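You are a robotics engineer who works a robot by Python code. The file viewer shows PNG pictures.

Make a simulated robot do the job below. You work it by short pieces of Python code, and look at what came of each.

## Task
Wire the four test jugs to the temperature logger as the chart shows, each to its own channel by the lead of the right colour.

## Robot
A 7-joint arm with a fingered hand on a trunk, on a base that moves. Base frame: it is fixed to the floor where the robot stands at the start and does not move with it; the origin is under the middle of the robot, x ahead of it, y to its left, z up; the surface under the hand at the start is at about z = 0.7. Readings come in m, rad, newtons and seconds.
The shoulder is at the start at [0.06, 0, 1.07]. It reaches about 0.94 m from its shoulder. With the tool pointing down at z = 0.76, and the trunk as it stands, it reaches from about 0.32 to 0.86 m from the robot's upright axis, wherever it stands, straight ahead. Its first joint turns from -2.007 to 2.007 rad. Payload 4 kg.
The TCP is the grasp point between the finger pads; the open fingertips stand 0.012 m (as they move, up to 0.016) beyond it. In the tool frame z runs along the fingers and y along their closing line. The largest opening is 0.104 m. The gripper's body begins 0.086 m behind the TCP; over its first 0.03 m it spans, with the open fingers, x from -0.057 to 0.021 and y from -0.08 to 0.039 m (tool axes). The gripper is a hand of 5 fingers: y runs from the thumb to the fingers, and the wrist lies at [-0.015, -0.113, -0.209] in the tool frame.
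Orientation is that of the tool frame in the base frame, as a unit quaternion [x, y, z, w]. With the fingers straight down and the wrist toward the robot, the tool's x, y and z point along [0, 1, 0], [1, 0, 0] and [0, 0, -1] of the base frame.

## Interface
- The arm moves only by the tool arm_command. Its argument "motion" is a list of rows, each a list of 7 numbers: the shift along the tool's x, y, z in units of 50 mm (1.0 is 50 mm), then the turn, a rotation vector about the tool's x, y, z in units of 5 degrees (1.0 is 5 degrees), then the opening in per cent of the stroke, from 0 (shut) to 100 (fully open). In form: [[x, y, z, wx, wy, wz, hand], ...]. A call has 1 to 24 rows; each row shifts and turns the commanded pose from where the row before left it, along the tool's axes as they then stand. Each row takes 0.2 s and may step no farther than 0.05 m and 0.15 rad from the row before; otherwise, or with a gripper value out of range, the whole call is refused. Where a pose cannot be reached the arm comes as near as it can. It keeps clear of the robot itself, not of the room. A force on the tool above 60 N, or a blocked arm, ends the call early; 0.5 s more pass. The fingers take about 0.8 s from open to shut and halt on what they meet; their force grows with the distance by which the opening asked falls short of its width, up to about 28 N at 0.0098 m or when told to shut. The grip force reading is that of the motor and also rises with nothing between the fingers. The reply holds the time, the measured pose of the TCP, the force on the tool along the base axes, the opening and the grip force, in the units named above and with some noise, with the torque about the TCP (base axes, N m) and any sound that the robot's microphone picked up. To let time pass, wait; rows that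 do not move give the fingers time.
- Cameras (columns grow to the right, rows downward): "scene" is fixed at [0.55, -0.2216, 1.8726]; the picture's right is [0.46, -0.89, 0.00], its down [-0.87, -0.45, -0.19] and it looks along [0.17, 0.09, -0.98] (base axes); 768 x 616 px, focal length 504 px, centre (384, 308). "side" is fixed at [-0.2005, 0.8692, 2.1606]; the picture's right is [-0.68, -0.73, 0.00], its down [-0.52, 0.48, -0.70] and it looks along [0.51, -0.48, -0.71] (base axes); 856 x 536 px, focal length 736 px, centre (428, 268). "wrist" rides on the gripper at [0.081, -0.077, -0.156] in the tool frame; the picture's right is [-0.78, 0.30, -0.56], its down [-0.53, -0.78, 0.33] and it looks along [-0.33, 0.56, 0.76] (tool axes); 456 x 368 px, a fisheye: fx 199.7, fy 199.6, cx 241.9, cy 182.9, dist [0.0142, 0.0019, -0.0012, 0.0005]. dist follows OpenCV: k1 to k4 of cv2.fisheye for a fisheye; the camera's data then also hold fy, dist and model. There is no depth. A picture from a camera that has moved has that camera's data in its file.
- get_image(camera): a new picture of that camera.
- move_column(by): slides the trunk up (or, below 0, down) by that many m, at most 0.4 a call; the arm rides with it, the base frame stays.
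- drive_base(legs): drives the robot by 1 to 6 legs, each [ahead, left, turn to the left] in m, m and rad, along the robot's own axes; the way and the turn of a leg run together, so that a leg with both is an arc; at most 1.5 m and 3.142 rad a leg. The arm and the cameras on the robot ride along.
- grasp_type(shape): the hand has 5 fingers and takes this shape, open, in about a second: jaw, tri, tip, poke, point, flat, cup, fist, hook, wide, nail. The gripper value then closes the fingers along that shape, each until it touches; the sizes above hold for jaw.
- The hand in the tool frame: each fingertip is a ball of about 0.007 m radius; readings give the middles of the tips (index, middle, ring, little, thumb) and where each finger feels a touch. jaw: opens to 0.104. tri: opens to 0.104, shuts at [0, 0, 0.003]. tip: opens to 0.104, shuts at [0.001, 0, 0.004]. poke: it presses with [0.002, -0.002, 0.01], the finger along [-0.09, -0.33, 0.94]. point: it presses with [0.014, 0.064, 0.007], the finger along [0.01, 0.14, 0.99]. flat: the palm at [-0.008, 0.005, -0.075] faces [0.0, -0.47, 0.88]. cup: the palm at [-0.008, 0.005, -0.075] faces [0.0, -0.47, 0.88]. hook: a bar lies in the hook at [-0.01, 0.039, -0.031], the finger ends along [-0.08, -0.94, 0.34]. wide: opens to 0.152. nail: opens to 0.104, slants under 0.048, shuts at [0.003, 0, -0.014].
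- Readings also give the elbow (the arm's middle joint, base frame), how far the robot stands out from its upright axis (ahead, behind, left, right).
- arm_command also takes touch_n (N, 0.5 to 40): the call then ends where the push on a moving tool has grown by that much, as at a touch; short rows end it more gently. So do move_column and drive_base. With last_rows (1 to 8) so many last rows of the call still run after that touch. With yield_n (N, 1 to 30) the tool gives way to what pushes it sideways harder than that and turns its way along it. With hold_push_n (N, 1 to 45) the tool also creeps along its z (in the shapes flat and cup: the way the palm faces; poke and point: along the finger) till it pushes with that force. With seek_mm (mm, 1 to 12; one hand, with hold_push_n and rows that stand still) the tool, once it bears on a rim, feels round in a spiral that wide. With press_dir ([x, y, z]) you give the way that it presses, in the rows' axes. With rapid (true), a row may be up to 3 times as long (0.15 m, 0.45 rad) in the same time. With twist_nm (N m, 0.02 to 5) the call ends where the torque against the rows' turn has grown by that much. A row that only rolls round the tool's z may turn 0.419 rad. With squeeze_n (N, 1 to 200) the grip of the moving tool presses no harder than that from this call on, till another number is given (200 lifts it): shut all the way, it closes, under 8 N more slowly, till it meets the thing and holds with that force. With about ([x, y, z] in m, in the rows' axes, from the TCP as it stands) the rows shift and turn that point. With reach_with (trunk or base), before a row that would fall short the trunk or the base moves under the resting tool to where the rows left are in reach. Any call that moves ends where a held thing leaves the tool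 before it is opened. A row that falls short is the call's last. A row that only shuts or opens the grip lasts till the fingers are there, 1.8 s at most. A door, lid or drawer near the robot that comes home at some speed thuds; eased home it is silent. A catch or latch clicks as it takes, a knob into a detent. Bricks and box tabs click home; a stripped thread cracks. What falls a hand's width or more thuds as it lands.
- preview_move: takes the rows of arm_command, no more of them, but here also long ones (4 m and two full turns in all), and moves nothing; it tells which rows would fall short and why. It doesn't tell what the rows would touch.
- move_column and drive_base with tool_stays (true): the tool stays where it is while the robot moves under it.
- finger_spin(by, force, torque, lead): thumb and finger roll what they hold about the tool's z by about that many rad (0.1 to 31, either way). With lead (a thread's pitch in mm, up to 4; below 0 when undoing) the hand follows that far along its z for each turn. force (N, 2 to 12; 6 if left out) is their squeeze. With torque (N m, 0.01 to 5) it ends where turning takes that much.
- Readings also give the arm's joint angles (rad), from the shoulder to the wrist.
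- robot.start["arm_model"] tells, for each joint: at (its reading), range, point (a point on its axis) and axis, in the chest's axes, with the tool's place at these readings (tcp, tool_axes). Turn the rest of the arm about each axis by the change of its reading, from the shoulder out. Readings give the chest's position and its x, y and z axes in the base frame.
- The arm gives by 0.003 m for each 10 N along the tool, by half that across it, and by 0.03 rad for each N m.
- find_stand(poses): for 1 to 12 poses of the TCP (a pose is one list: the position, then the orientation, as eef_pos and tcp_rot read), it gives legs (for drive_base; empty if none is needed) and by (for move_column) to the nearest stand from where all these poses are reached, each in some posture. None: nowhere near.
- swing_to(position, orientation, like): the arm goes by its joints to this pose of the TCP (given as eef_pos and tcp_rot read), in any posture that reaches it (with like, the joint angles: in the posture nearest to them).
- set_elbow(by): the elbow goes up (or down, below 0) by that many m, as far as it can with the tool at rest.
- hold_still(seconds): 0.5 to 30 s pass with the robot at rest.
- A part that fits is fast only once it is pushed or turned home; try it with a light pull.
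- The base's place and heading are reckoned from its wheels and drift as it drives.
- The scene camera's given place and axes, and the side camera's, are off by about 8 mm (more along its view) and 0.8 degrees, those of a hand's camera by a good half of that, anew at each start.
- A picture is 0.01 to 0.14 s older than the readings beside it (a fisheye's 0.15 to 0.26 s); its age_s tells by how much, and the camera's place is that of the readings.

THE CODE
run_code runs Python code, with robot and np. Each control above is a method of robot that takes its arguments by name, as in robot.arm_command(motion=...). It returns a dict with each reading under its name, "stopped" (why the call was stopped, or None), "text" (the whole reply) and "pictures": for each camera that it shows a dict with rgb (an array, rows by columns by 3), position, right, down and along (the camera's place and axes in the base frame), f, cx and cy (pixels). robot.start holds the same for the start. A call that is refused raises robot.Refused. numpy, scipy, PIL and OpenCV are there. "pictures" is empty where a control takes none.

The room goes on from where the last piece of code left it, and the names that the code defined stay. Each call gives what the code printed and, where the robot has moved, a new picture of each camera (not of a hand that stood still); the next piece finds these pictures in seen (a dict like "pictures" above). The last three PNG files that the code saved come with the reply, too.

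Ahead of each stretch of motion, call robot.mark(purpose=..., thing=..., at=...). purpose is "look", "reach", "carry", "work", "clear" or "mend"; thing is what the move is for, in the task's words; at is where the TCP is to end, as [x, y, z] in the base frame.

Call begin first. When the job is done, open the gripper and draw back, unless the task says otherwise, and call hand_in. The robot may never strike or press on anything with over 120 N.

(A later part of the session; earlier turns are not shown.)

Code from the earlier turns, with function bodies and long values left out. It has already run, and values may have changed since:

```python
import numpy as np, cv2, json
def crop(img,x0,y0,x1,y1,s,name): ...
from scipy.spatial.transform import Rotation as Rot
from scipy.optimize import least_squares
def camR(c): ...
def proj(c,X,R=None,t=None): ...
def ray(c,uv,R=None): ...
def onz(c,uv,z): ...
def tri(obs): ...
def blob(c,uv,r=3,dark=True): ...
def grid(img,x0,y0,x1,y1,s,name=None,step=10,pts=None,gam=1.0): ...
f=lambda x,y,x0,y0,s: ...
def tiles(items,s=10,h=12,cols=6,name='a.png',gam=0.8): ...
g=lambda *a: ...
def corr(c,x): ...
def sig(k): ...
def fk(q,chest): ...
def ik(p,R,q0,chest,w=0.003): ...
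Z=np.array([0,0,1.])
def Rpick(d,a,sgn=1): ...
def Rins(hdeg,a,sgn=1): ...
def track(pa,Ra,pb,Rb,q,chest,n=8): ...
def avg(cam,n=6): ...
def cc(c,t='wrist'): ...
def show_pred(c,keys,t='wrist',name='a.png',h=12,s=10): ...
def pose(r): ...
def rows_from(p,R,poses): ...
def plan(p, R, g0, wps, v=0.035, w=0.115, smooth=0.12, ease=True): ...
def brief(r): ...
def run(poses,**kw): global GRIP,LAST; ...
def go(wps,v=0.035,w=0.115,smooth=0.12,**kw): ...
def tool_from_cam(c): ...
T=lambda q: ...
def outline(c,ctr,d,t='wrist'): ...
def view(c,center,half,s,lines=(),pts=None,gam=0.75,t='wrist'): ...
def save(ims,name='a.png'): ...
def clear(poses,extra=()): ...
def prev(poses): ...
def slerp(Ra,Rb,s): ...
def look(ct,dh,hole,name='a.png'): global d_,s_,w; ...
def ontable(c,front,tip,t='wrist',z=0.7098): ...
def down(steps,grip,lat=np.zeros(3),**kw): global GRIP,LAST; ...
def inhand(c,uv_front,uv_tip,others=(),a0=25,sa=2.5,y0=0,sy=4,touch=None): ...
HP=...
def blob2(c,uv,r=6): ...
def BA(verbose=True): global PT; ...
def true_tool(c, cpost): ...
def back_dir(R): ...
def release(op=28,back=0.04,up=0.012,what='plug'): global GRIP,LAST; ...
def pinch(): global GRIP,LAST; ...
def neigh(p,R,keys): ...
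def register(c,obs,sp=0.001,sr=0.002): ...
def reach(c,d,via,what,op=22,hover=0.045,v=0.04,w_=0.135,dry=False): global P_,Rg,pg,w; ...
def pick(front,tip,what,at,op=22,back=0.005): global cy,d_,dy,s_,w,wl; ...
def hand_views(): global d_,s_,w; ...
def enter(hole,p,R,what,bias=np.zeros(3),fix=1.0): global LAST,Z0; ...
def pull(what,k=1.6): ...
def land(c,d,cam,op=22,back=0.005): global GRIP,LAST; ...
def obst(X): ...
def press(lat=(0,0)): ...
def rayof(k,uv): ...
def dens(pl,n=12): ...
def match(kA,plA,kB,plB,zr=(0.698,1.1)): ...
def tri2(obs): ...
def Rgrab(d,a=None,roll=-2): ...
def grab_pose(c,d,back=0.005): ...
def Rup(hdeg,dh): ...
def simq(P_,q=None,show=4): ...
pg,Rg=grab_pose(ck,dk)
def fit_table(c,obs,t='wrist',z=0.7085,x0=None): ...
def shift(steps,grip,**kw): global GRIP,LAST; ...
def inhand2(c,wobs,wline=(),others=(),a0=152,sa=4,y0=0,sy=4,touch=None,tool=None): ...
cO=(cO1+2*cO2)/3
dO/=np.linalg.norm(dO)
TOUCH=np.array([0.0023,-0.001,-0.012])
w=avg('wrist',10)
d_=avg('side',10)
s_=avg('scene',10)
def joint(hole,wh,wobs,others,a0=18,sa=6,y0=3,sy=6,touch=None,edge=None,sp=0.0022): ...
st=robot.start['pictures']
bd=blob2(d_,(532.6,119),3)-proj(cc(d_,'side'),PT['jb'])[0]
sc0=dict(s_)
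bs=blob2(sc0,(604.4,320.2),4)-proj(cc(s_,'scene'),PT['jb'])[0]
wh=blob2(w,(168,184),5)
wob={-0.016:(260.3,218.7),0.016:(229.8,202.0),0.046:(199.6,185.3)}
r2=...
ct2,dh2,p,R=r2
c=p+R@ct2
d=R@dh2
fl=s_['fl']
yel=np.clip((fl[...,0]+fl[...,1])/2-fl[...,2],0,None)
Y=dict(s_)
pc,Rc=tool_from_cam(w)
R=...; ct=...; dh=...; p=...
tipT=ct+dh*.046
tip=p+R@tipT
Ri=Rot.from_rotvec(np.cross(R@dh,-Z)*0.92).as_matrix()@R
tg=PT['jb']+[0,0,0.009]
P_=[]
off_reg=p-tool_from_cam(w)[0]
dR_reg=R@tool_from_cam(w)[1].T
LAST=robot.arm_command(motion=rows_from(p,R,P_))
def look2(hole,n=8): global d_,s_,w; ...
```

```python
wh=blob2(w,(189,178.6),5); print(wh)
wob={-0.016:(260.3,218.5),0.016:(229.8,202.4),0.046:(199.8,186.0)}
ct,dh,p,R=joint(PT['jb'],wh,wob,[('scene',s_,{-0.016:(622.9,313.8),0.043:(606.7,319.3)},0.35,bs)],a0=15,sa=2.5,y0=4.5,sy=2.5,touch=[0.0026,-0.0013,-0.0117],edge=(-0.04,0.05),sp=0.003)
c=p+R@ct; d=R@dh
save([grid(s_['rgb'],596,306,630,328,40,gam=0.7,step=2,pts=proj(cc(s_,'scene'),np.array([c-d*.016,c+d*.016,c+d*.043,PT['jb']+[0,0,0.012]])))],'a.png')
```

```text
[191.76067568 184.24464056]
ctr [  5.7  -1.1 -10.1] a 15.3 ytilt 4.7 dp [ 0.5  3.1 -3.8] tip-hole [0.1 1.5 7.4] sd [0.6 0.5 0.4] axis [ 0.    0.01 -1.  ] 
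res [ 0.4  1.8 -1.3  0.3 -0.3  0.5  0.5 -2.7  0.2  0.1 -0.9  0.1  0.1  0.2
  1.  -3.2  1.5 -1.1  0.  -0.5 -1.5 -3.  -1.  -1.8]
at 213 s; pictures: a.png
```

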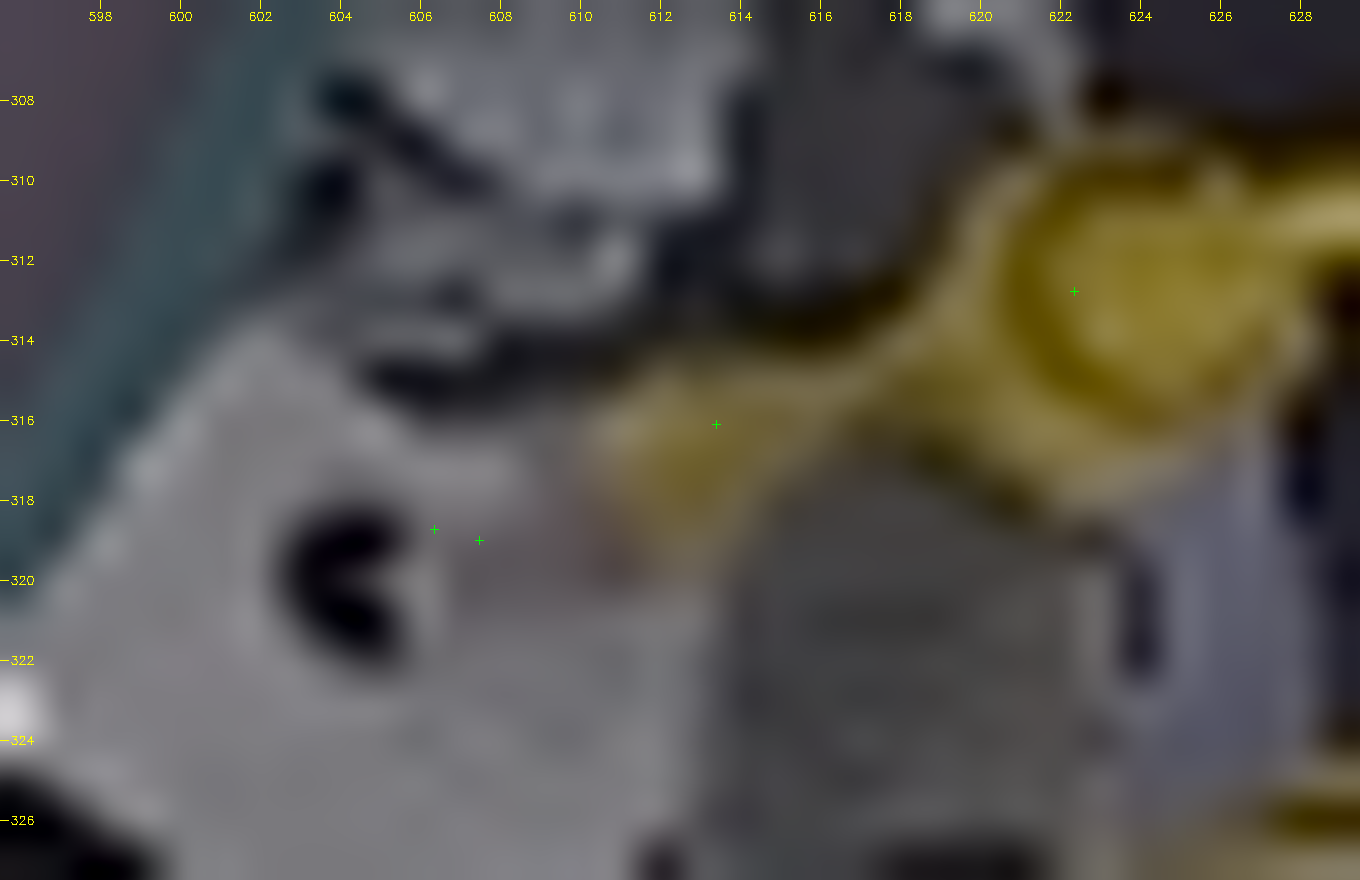

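```python
wh=np.array([189.0,178.6])
ct,dh,p,R=joint(PT['jb'],wh,wob,[('scene',s_,{-0.016:(623.0,313.8),0.043:(606.6,319.3)},0.35,bs)],a0=15,sa=2.5,y0=4.5,sy=2.5,touch=[0.0026,-0.0013,-0.0117],edge=(-0.04,0.05),sp=0.003)
print(proj(cc(s_,'scene'),np.array([PT['jb']+[0,0,z] for z in (0,0.0125,0.0715)])))
save([grid(w['rgb'],172,155,212,200,24,gam=0.9,step=2,pts=np.array([wh]))],'a.png')
```

```text
ctr [  5.9  -1.  -10.6] a 15.1 ytilt 4.6 dp [-2.2  2.6  0.9] tip-hole [-3.1  1.3 12.1] sd [0.6 0.5 0.4] axis [-0.007  0.007 -1.   ] 
res [ 1.   0.9 -0.8 -0.7  0.  -0.7 -0.   0.6  0.1 -0.  -0.3  0.1  0.  -0.7
  0.9  0.7  0.1 -0.1 -0.  -0.6  0.  -0.5  0.8  1.4]
[[604.52370815 320.14455213]
 [607.61311784 318.95228073]
 [623.43822038 312.84502435]]
at 213 s; pictures: a.png
```

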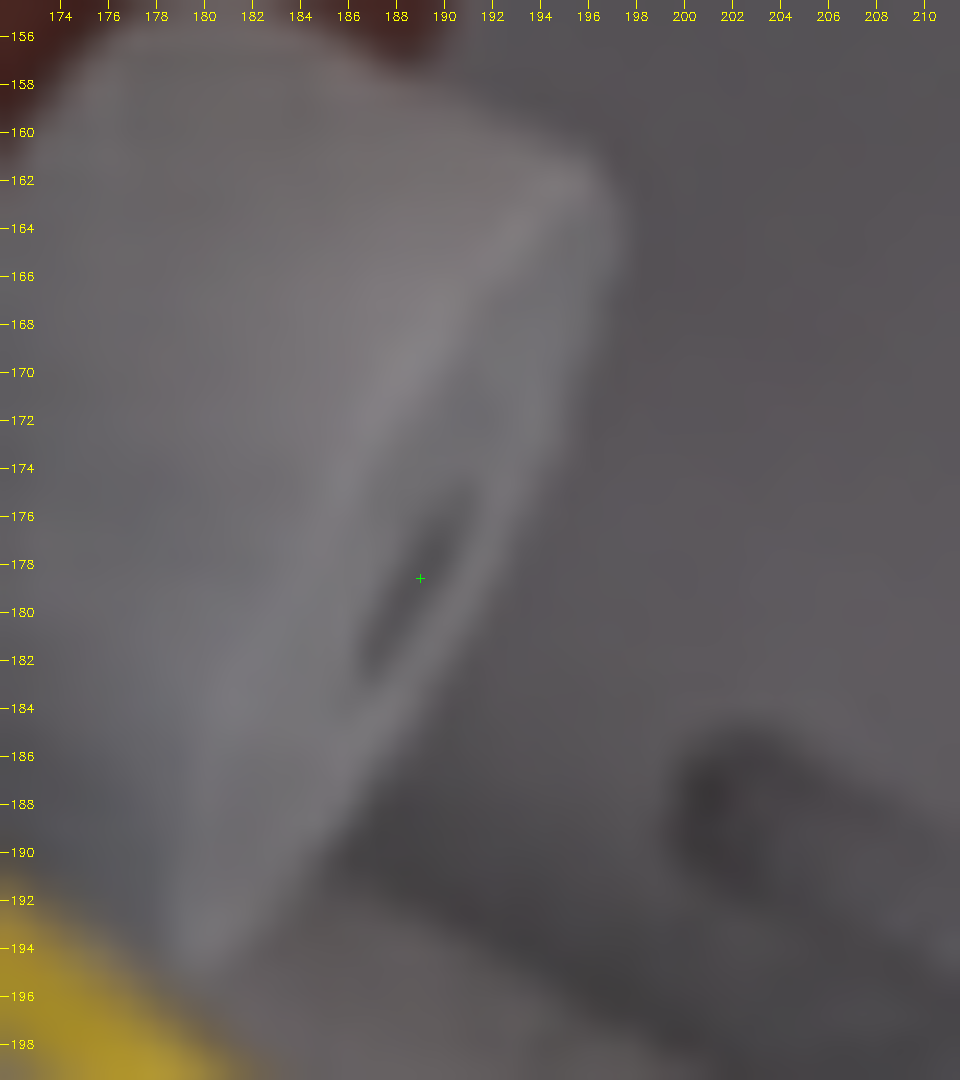

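```python
what='yellow plug into the blue jug'
off_reg=p-tool_from_cam(w)[0]; dR_reg=R@tool_from_cam(w)[1].T
dep=enter(PT['jb'],p,R,what,fix=0.7)
look2(PT['jb'],5)
```

```text
tip off mm [-3.1  1.3 12.1]
t 214.6 pos [0.8752, -0.5091, 1.0471] F [-1.0, 0.2, 2.8] T [0.03, -0.01, -0.01] gap 0.0061 gf 9.2 stop None 
 q [0.698, 1.023, 0.354, 0.962, 0.3, -0.136, -2.066] elbow [0.3876, -0.2532, 1.2489]
  fingertips: [[0.0027, 0.0093, -0.0124], [-0.009, -0.0021, -0.0594], [-0.0256, -0.0037, -0.0659], [-0.0373, -0.0056, -0.0699], [0.0027, -0.0134, -0.014]]
  touch: [[0.0025, 0.0052, -0.0108], -, -, -, [0.0018, -0.0077, -0.0124]]
  joints allow a turn about the tool's z of: [2.094, -1.047]
depth 0.0089
tip-hole [-1.7  0.5 -9.8] axis [ 0.002  0.002 -1.   ]
at 215 s; pictures: scene, wrist, side, a.png, b.png
```

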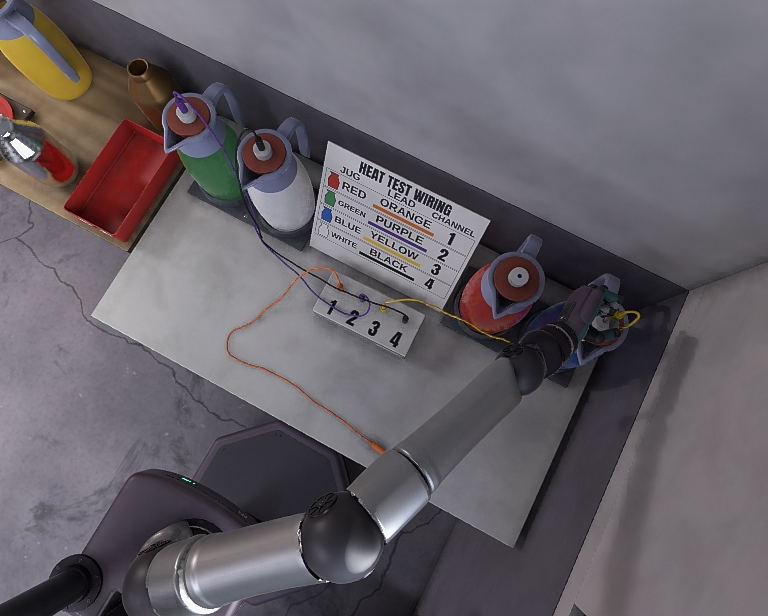

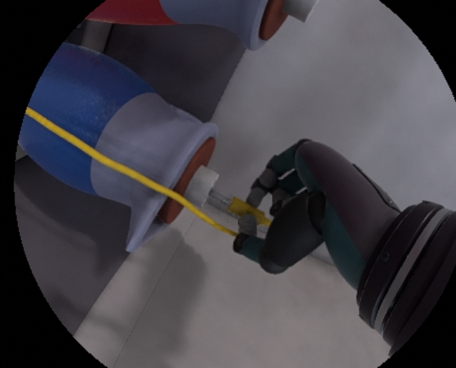

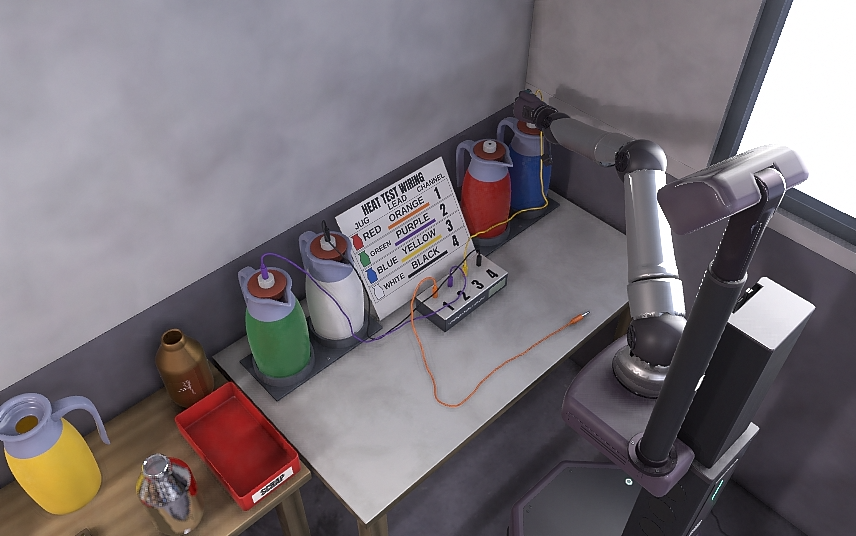

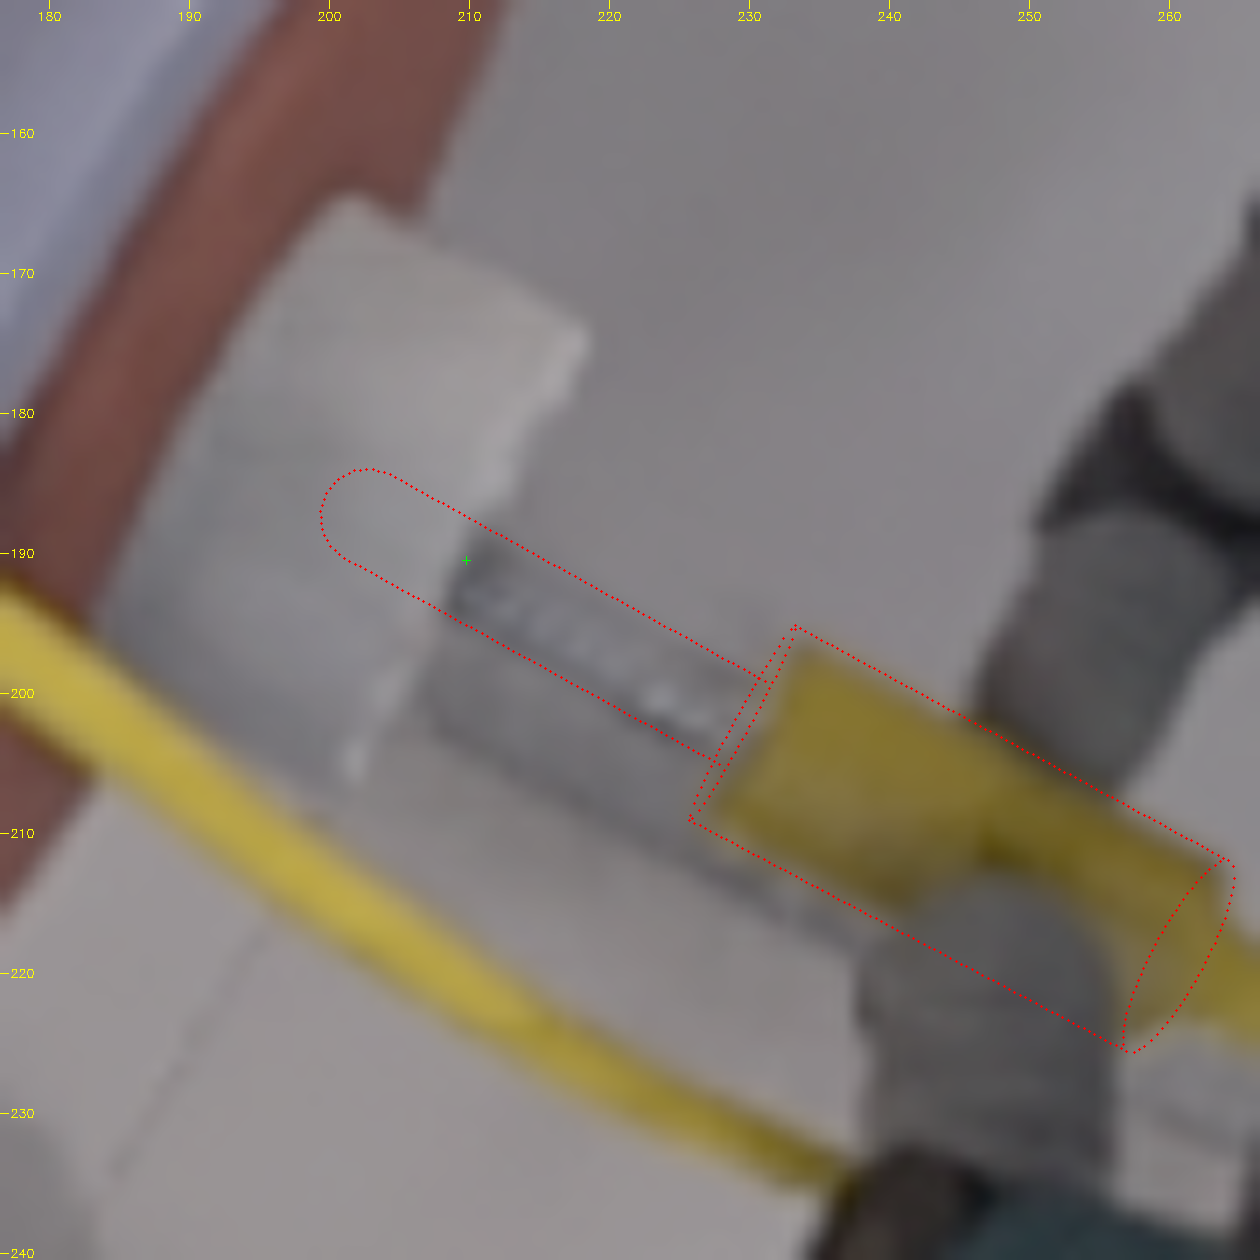

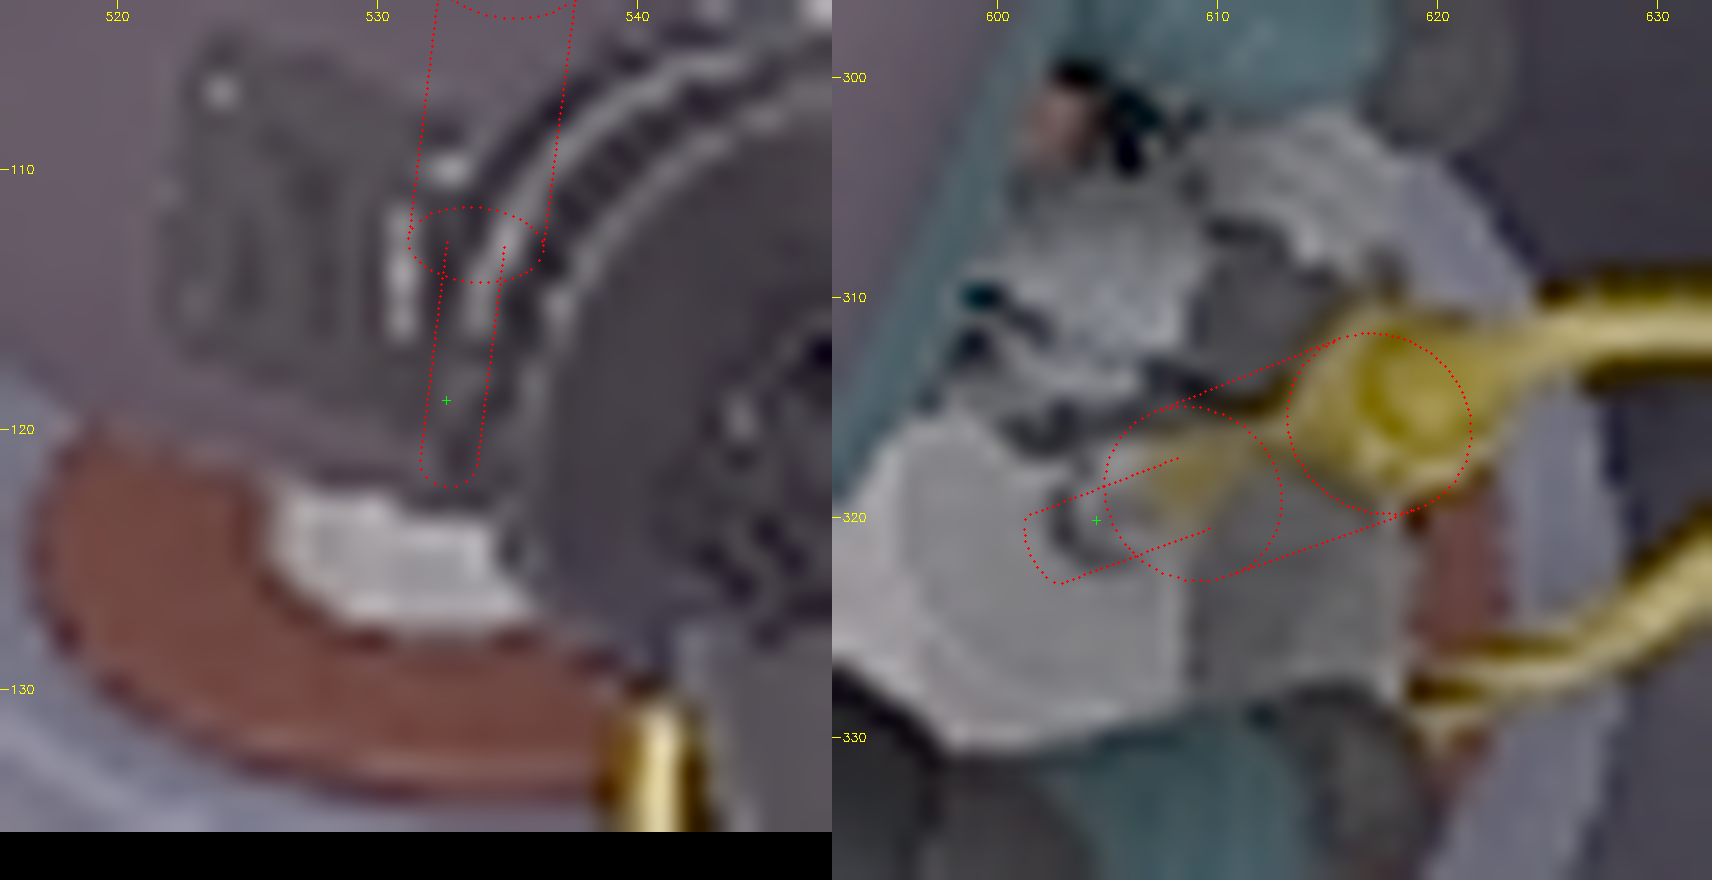

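```python
press(lat=(-0.0001,0.0))
if 'snap' in LAST['text']:
    pull(what)
look2(PT['jb'],5)
```

```text
t 218.7 pos [0.8747, -0.5098, 1.0231] F [-1.2, 1.0, 3.0] T [0.09, -0.1, 0.0] gap 0.0058 gf 26.9 stop stopped in row 16: the force on the tool changed by as much as was asked; the commanded pose now lies on the row's line, as far along as the tool got 
 q [0.724, 1.065, 0.412, 0.976, 0.253, -0.187, -2.073] elbow [0.3861, -0.2611, 1.2359]
  fingertips: [[0.0027, 0.0093, -0.0124], [-0.009, -0.0021, -0.0594], [-0.0256, -0.0037, -0.0659], [-0.0374, -0.0053, -0.0697], [0.0013, -0.0126, -0.0151]]
  touch: [[0.004, 0.0045, -0.0093], -, -, -, [0.0007, -0.0076, -0.0133]]
  joints allow a turn about the tool's z of: [2.094, -1.047]
  heard: snap
  stopped in row 16: the force on the tool changed by as much as was asked; the commanded pose now lies on the row's line, as far along as the tool got
depth 0.0329
t 219.7 pos [0.8747, -0.5065, 1.0242] F [-3.1, -0.2, -2.4] T [0.0, -0.15, 0.03] gap 0.006 gf 27.2 stop None 
 q [0.717, 1.056, 0.396, 0.977, 0.264, -0.178, -2.073] elbow [0.3901, -0.2616, 1.2411]
  mean force: [-1.8, 0.59, -1.69]
  fingertips: [[0.0046, 0.0087, -0.013], [-0.009, -0.0021, -0.0594], [-0.0256, -0.0037, -0.0659], [-0.0374, -0.0053, -0.0697], [0.0014, -0.013, -0.0151]]
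  touch: [[0.0053, 0.0052, -0.0102], -, -, -, [0.0021, -0.0085, -0.0115]]
  joints allow a turn about the tool's z of: [2.094, -1.047]
tip-hole [ -1.3  -0.3 -31.1] axis [ 0.001 -0.001 -1.   ]
at 226 s; pictures: scene, wrist, side, a.png, b.png
```

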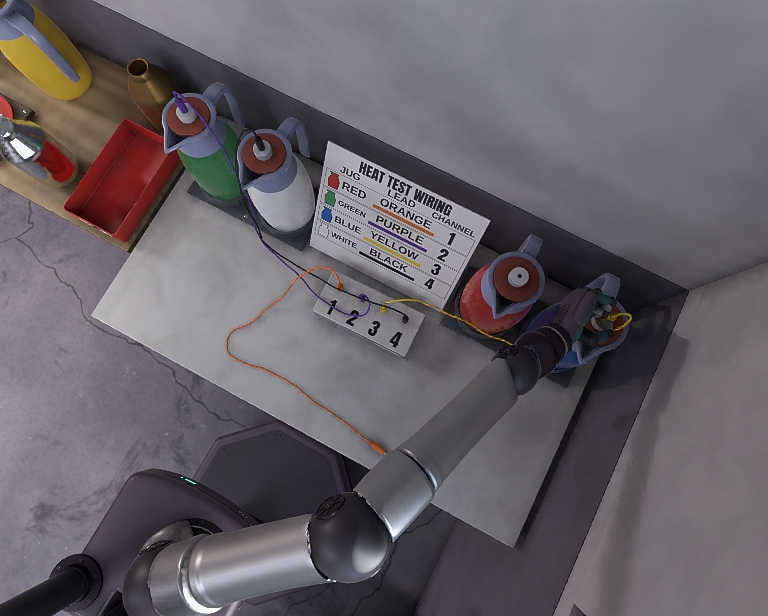

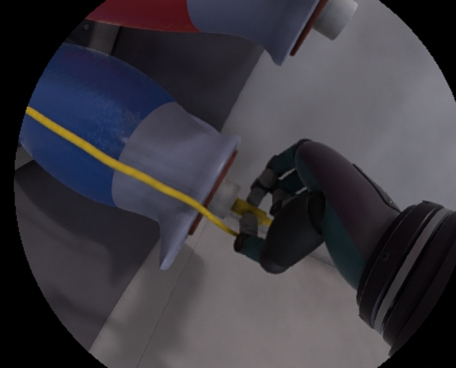

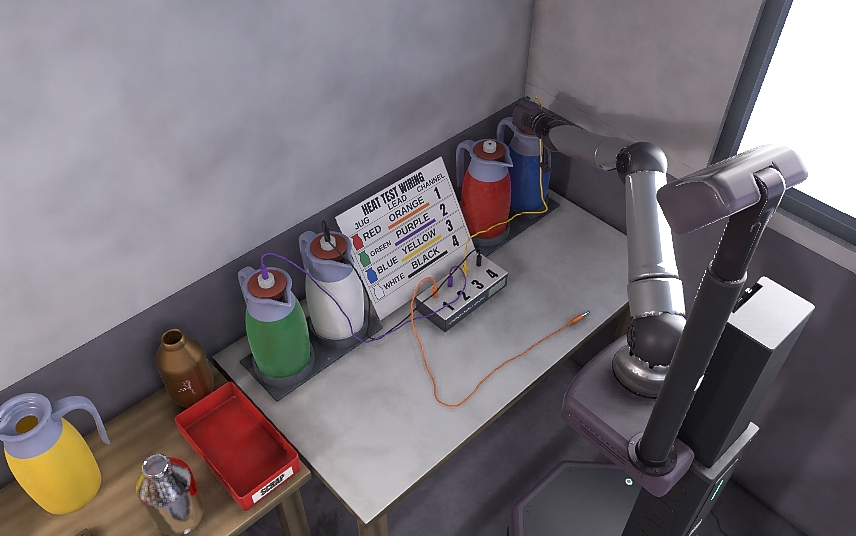

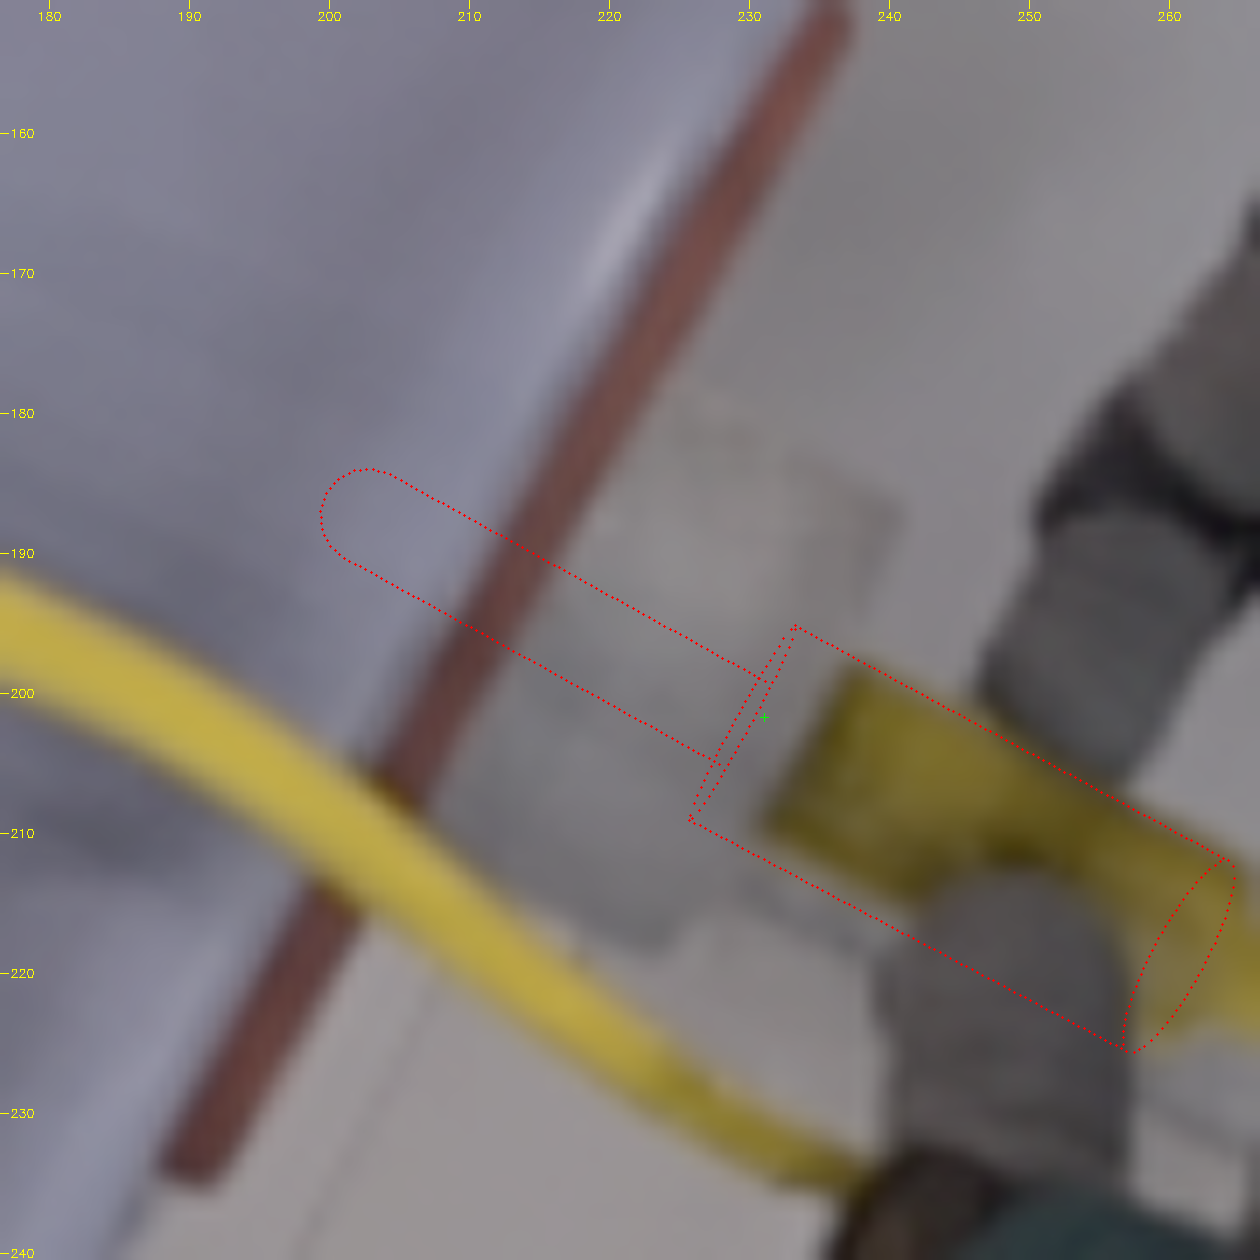

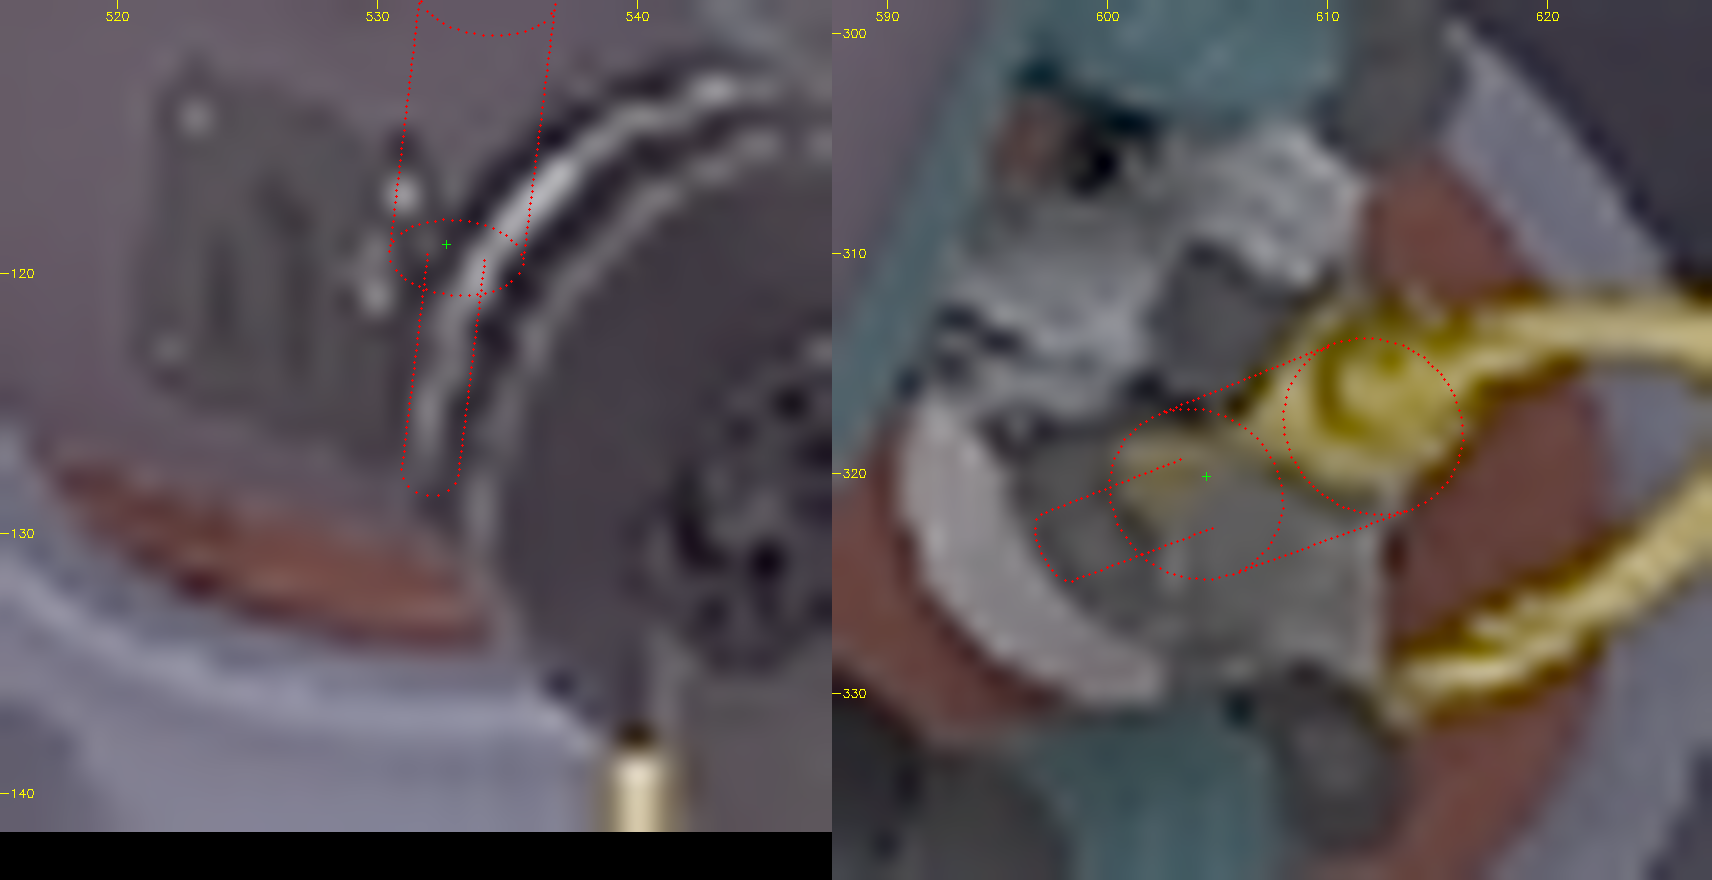

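```python
release(op=24,back=0.05,up=0.022,what='yellow plug in the blue jug')
w=avg('wrist',5); s_=avg('scene',6); d_=avg('side',6)
save([grid(w['rgb'],130,120,330,300,5,gam=0.7),grid(s_['rgb'],560,270,650,360,10,gam=0.7)],'a.png')
save([grid(d_['rgb'],555,295,605,335,18,gam=0.75),grid(s_['rgb'],360,428,405,468,18,gam=0.75)],'b.png')
SGN=-1; AT=28
via=[((0.77,-0.40,1.06),0.1),((0.53,-0.29,0.90),0.8)]
reach(cO,dO,via,'orange',op=20,dry=True)
qa=simq(P_+[(pg,Rg,0)],show=3)
for nm,q,rad in HP: print(nm,np.round(pg+Rg@np.array(q),3))
dh_=Rg.T@dO; ct_=np.array([-0.001,-0.0007,-0.0102])
for h in (15,35):
    Ri=Rup(h,dh_); tipT=ct_+dh_*.046; ph=PT['jr']+[0,0,0.03]-Ri@tipT
    P2=plan(pg+[0,0,0.045],Rg,0,[((0.52,-0.26,0.86),slerp(Rg,Ri,0.25),0),((0.72,-0.33,1.07),slerp(Rg,Ri,0.85),0),(ph+[-0.05,-0.02,0.015],Ri,0),(ph,Ri,0)],v=0.032,w=0.12)
    print('h',h,'turn',np.round(np.degrees(Rot.from_matrix(Ri@Rg.T).as_rotvec()))); clear(P2+[(ph-[0,0,0.06],Ri,0)]); simq(P2+[(ph-[0,0,0.06],Ri,0)],qa,show=5)
```

```text
t 228.4 pos [0.8529, -0.4622, 1.0483] F [0.2, 0.4, -0.8] T [0.05, 0.01, -0.02] gap 0.0255 gf 0.1 stop None 
 q [0.677, 0.899, 0.347, 1.194, 0.323, -0.262, -2.044] elbow [0.3703, -0.2355, 1.2872]
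  fingertips: [[0.0019, 0.0197, -0.014], [-0.0092, -0.004, -0.0466], [-0.0254, -0.0073, -0.0557], [-0.0367, -0.0081, -0.0623], [0.0027, -0.0198, -0.0149]]
  joints allow a turn about the tool's z of: [2.618, -1.571]
 rows 4 err mm [-1.  -1.2  2.1] deg [-0.19  0.13  0.1 ]
rows 17 near: {}
every row is in reach
0 [ 0.68  0.85  0.35  1.27  0.34 -0.29 -2.04] e 0.0 elbow [ 0.36 -0.23  1.3 ] wr [ 0.66 -0.32  1.13]
3 [ 0.7   0.6   0.37  1.69  0.48 -0.43 -1.94] e 0.0 elbow [ 0.31 -0.19  1.36] wr [ 0.58 -0.25  1.14]
6 [ 0.75  0.5   0.42  1.98  0.59 -0.54 -1.76] e 0.0 elbow [ 0.28 -0.18  1.38] wr [ 0.51 -0.21  1.11]
9 [ 0.83  0.45  0.48  2.24  0.62 -0.61 -1.51] e 0.0 elbow [ 0.26 -0.18  1.38] wr [ 0.44 -0.18  1.08]
12 [ 0.92  0.62  0.52  2.4   0.49 -0.81 -1.25] e 0.0 elbow [ 0.28 -0.23  1.35] wr [ 0.39 -0.17  1.02]
15 [ 0.94  0.99  0.44  2.4   0.29 -1.07 -1.11] e 0.0 elbow [ 0.33 -0.3   1.26] wr [ 0.36 -0.16  0.94]
17 [ 0.92  1.2   0.38  2.3   0.19 -1.18 -1.09] e 0.0 elbow [ 0.36 -0.32  1.19] wr [ 0.36 -0.16  0.88]
idx [ 0.474 -0.255  0.706]
thb [ 0.449 -0.25   0.707]
pip [ 0.509 -0.243  0.729]
thIP [ 0.426 -0.238  0.712]
mid [ 0.464 -0.253  0.734]
ring [ 0.457 -0.264  0.747]
lit [ 0.455 -0.274  0.76 ]
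mcp [ 0.492 -0.219  0.76 ]
mcp4 [ 0.473 -0.265  0.794]
thb2 [ 0.42  -0.223  0.745]
palm [ 0.434 -0.216  0.809]
cam [ 0.399 -0.098  0.799]
wr [ 0.356 -0.16   0.884]
h 15 turn [ 71. -61. -50.]
rows 22 near: {('idx', 'jr'): (0.012, 21), ('thb', 'jr'): (0.013, 21), ('mid', 'jr'): (0.015, 21), ('ring', 'jr'): (0.017, 21), ('lit', 'jr'): (0.007, 21), ('mcp4', 'jr'): (0.021, 21)}
0 [ 0.96  0.99  0.46  2.39  0.28 -1.06 -1.08] e 0.0 elbow [ 0.33 -0.3   1.26] wr [ 0.36 -0.16  0.94]
5 [ 1.27  0.59  0.81  2.33  0.43 -0.58 -0.72] e 0.0 elbow [ 0.22 -0.25  1.36] wr [ 0.4  -0.2   1.06]
10 [ 1.4   0.58  1.    2.05  0.63 -0.35 -0.44] e 0.0 elbow [ 0.19 -0.25  1.36] wr [ 0.46 -0.26  1.13]
15 [ 1.22  0.71  1.    1.7   0.91 -0.37 -0.29] e 0.0 elbow [ 0.24 -0.28  1.33] wr [ 0.55 -0.28  1.18]
20 [ 0.91  0.93  0.93  1.33  1.03 -0.47 -0.34] e 0.0 elbow [ 0.33 -0.29  1.28] wr [ 0.66 -0.27  1.16]
21 [ 0.93  1.06  0.97  1.36  0.77 -0.53 -0.19] e 0.0001 elbow [ 0.34 -0.31  1.24] wr [ 0.66 -0.27  1.1 ]
h 35 turn [ 79. -47. -35.]
rows 22 near: {('idx', 'jr'): (0.012, 21), ('thb', 'jr'): (0.013, 21), ('mid', 'jr'): (0.015, 21), ('ring', 'jr'): (0.017, 21), ('lit', 'jr'): (0.007, 21), ('mcp4', 'jr'): (0.021, 21)}
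0 [ 0.96  0.98  0.46  2.39  0.28 -1.04 -1.08] e 0.0 elbow [ 0.33 -0.3   1.26] wr [ 0.36 -0.16  0.94]
5 [ 1.31  0.58  0.81  2.28  0.37 -0.39 -0.77] e 0.0 elbow [ 0.21 -0.25  1.36] wr [ 0.4  -0.23  1.07]
10 [ 1.45  0.61  0.98  1.94  0.55 -0.03 -0.54] e 0.0 elbow [ 0.18 -0.26  1.35] wr [ 0.46 -0.3   1.15]
15 [ 1.24  0.73  0.89  1.57  0.75  0.11 -0.29] e 0.0 elbow [ 0.24 -0.28  1.33] wr [ 0.55 -0.35  1.18]
20 [ 0.87  0.89  0.66  1.21  0.8   0.11 -0.12] e 0.0 elbow [ 0.33 -0.27  1.29] wr [ 0.65 -0.34  1.16]
21 [ 0.98  1.07  0.88  1.25  0.67 -0.02 -0.22] e 0.0001 elbow [ 0.33 -0.32  1.24] wr [ 0.65 -0.34  1.1 ]
at 228 s; pictures: scene, wrist, side, a.png, b.png
```

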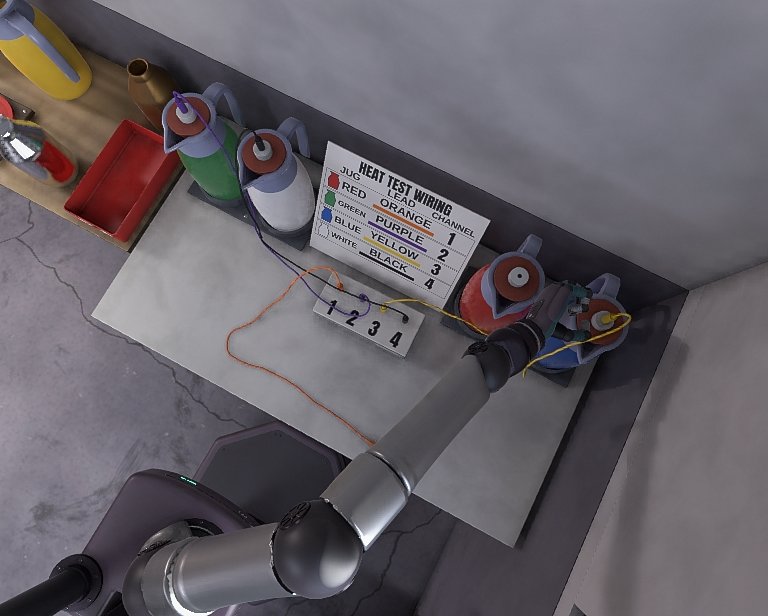

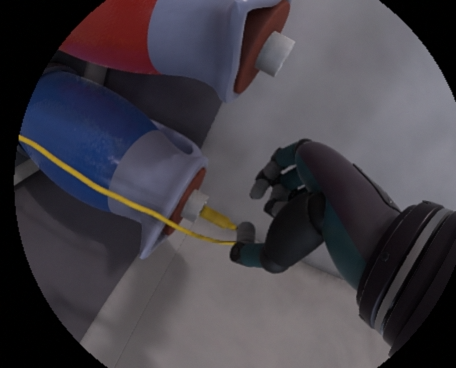

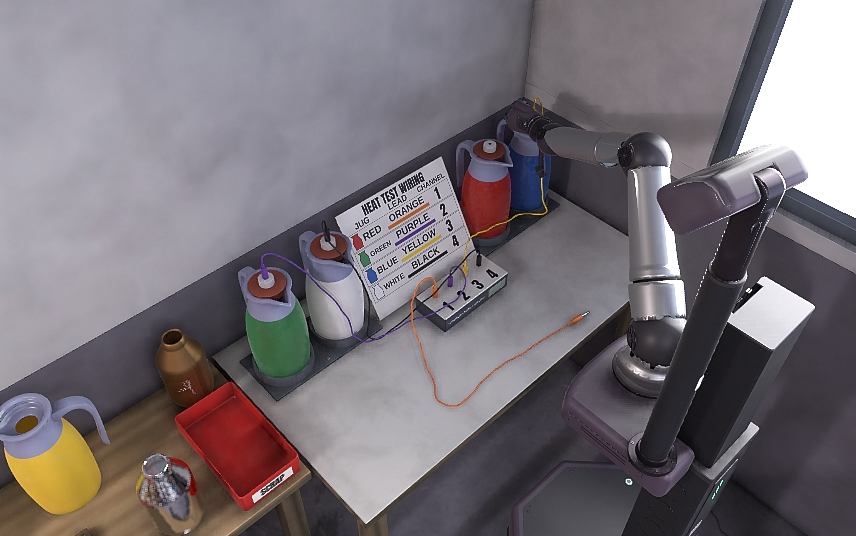

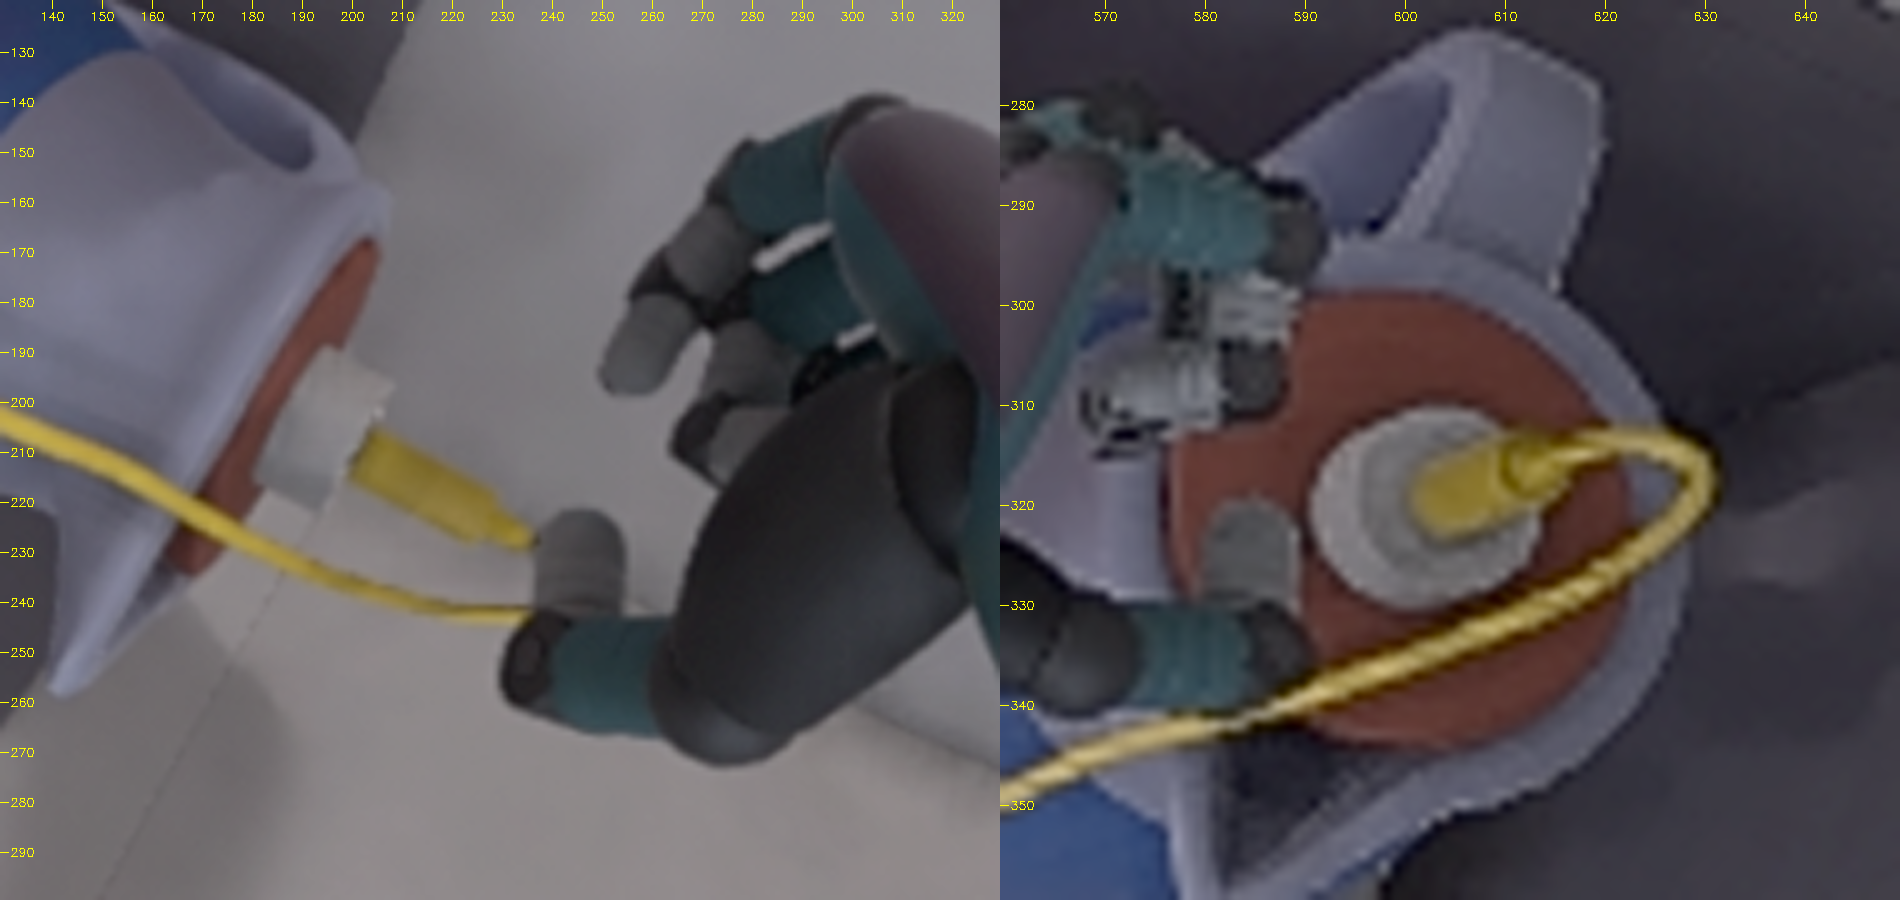

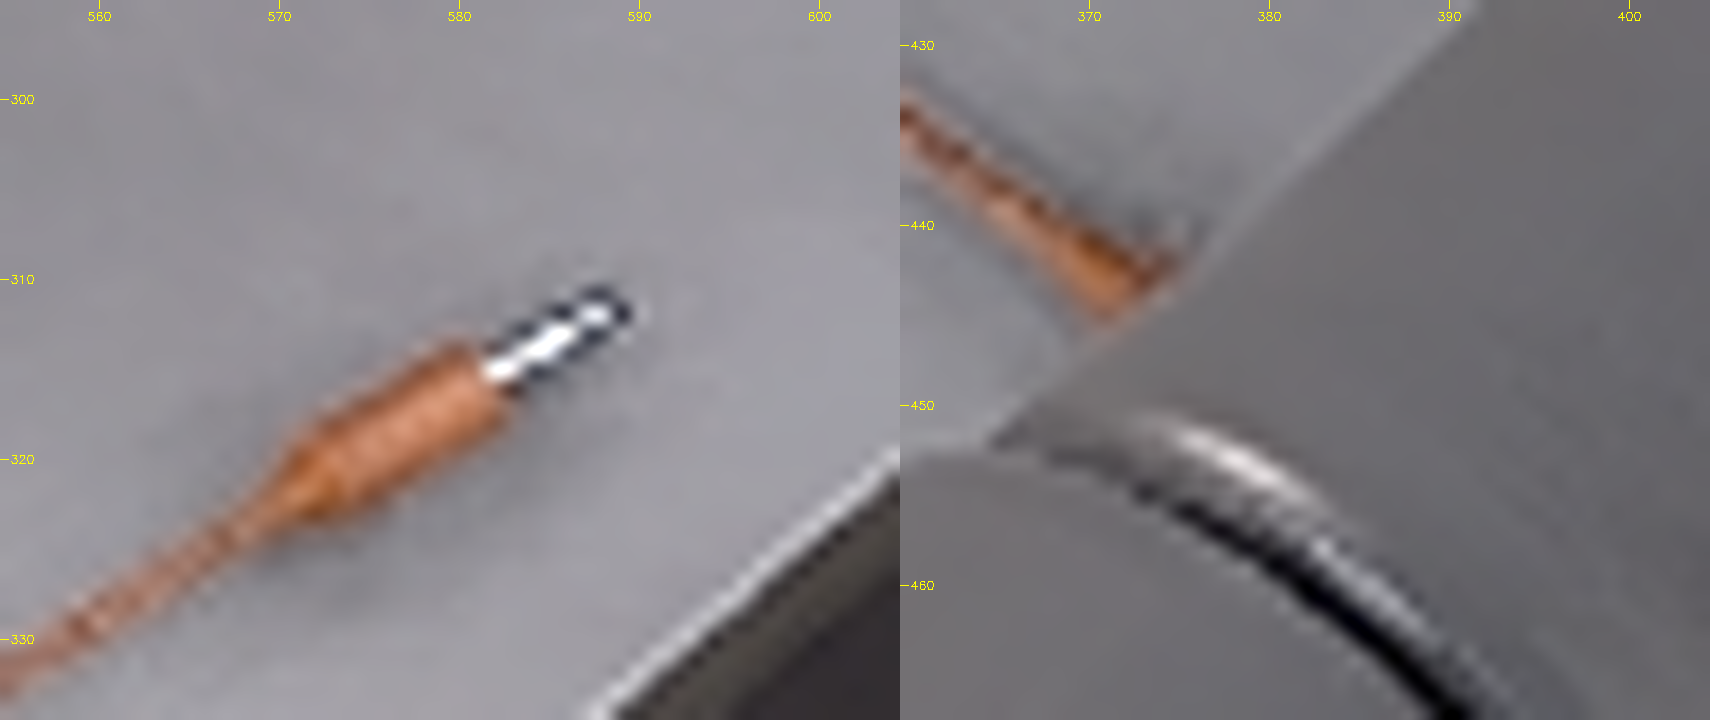

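```python
via=[((0.77,-0.405,1.062),0.1),((0.53,-0.29,0.90),0.8)]
reach(cO,dO,via,'free plug of the orange lead',op=20)
```

```text
rows 17 near: {}
every row is in reach
t 233.0 pos [0.4642, -0.2588, 0.7402] F [0.6, 0.5, -0.3] T [-0.01, -0.02, 0.01] gap 0.0216 gf 0.1 stop None 
 q [0.962, 1.045, 0.457, 2.379, 0.274, -1.098, -1.133] elbow [0.331, -0.3105, 1.245]
  fingertips: [[0.0022, 0.0184, -0.012], [-0.0081, -0.0046, -0.0478], [-0.0254, -0.0073, -0.0557], [-0.0367, -0.0081, -0.0623], [0.0021, -0.0179, -0.0145]]
  joints allow a turn about the tool's z of: [5.585, -4.363]
 rows 17 err mm [ 2.4  3.  -0.8] deg [ 0.24 -0.02  0.01]
at 233 s; pictures: scene, wrist, side, a.png
```

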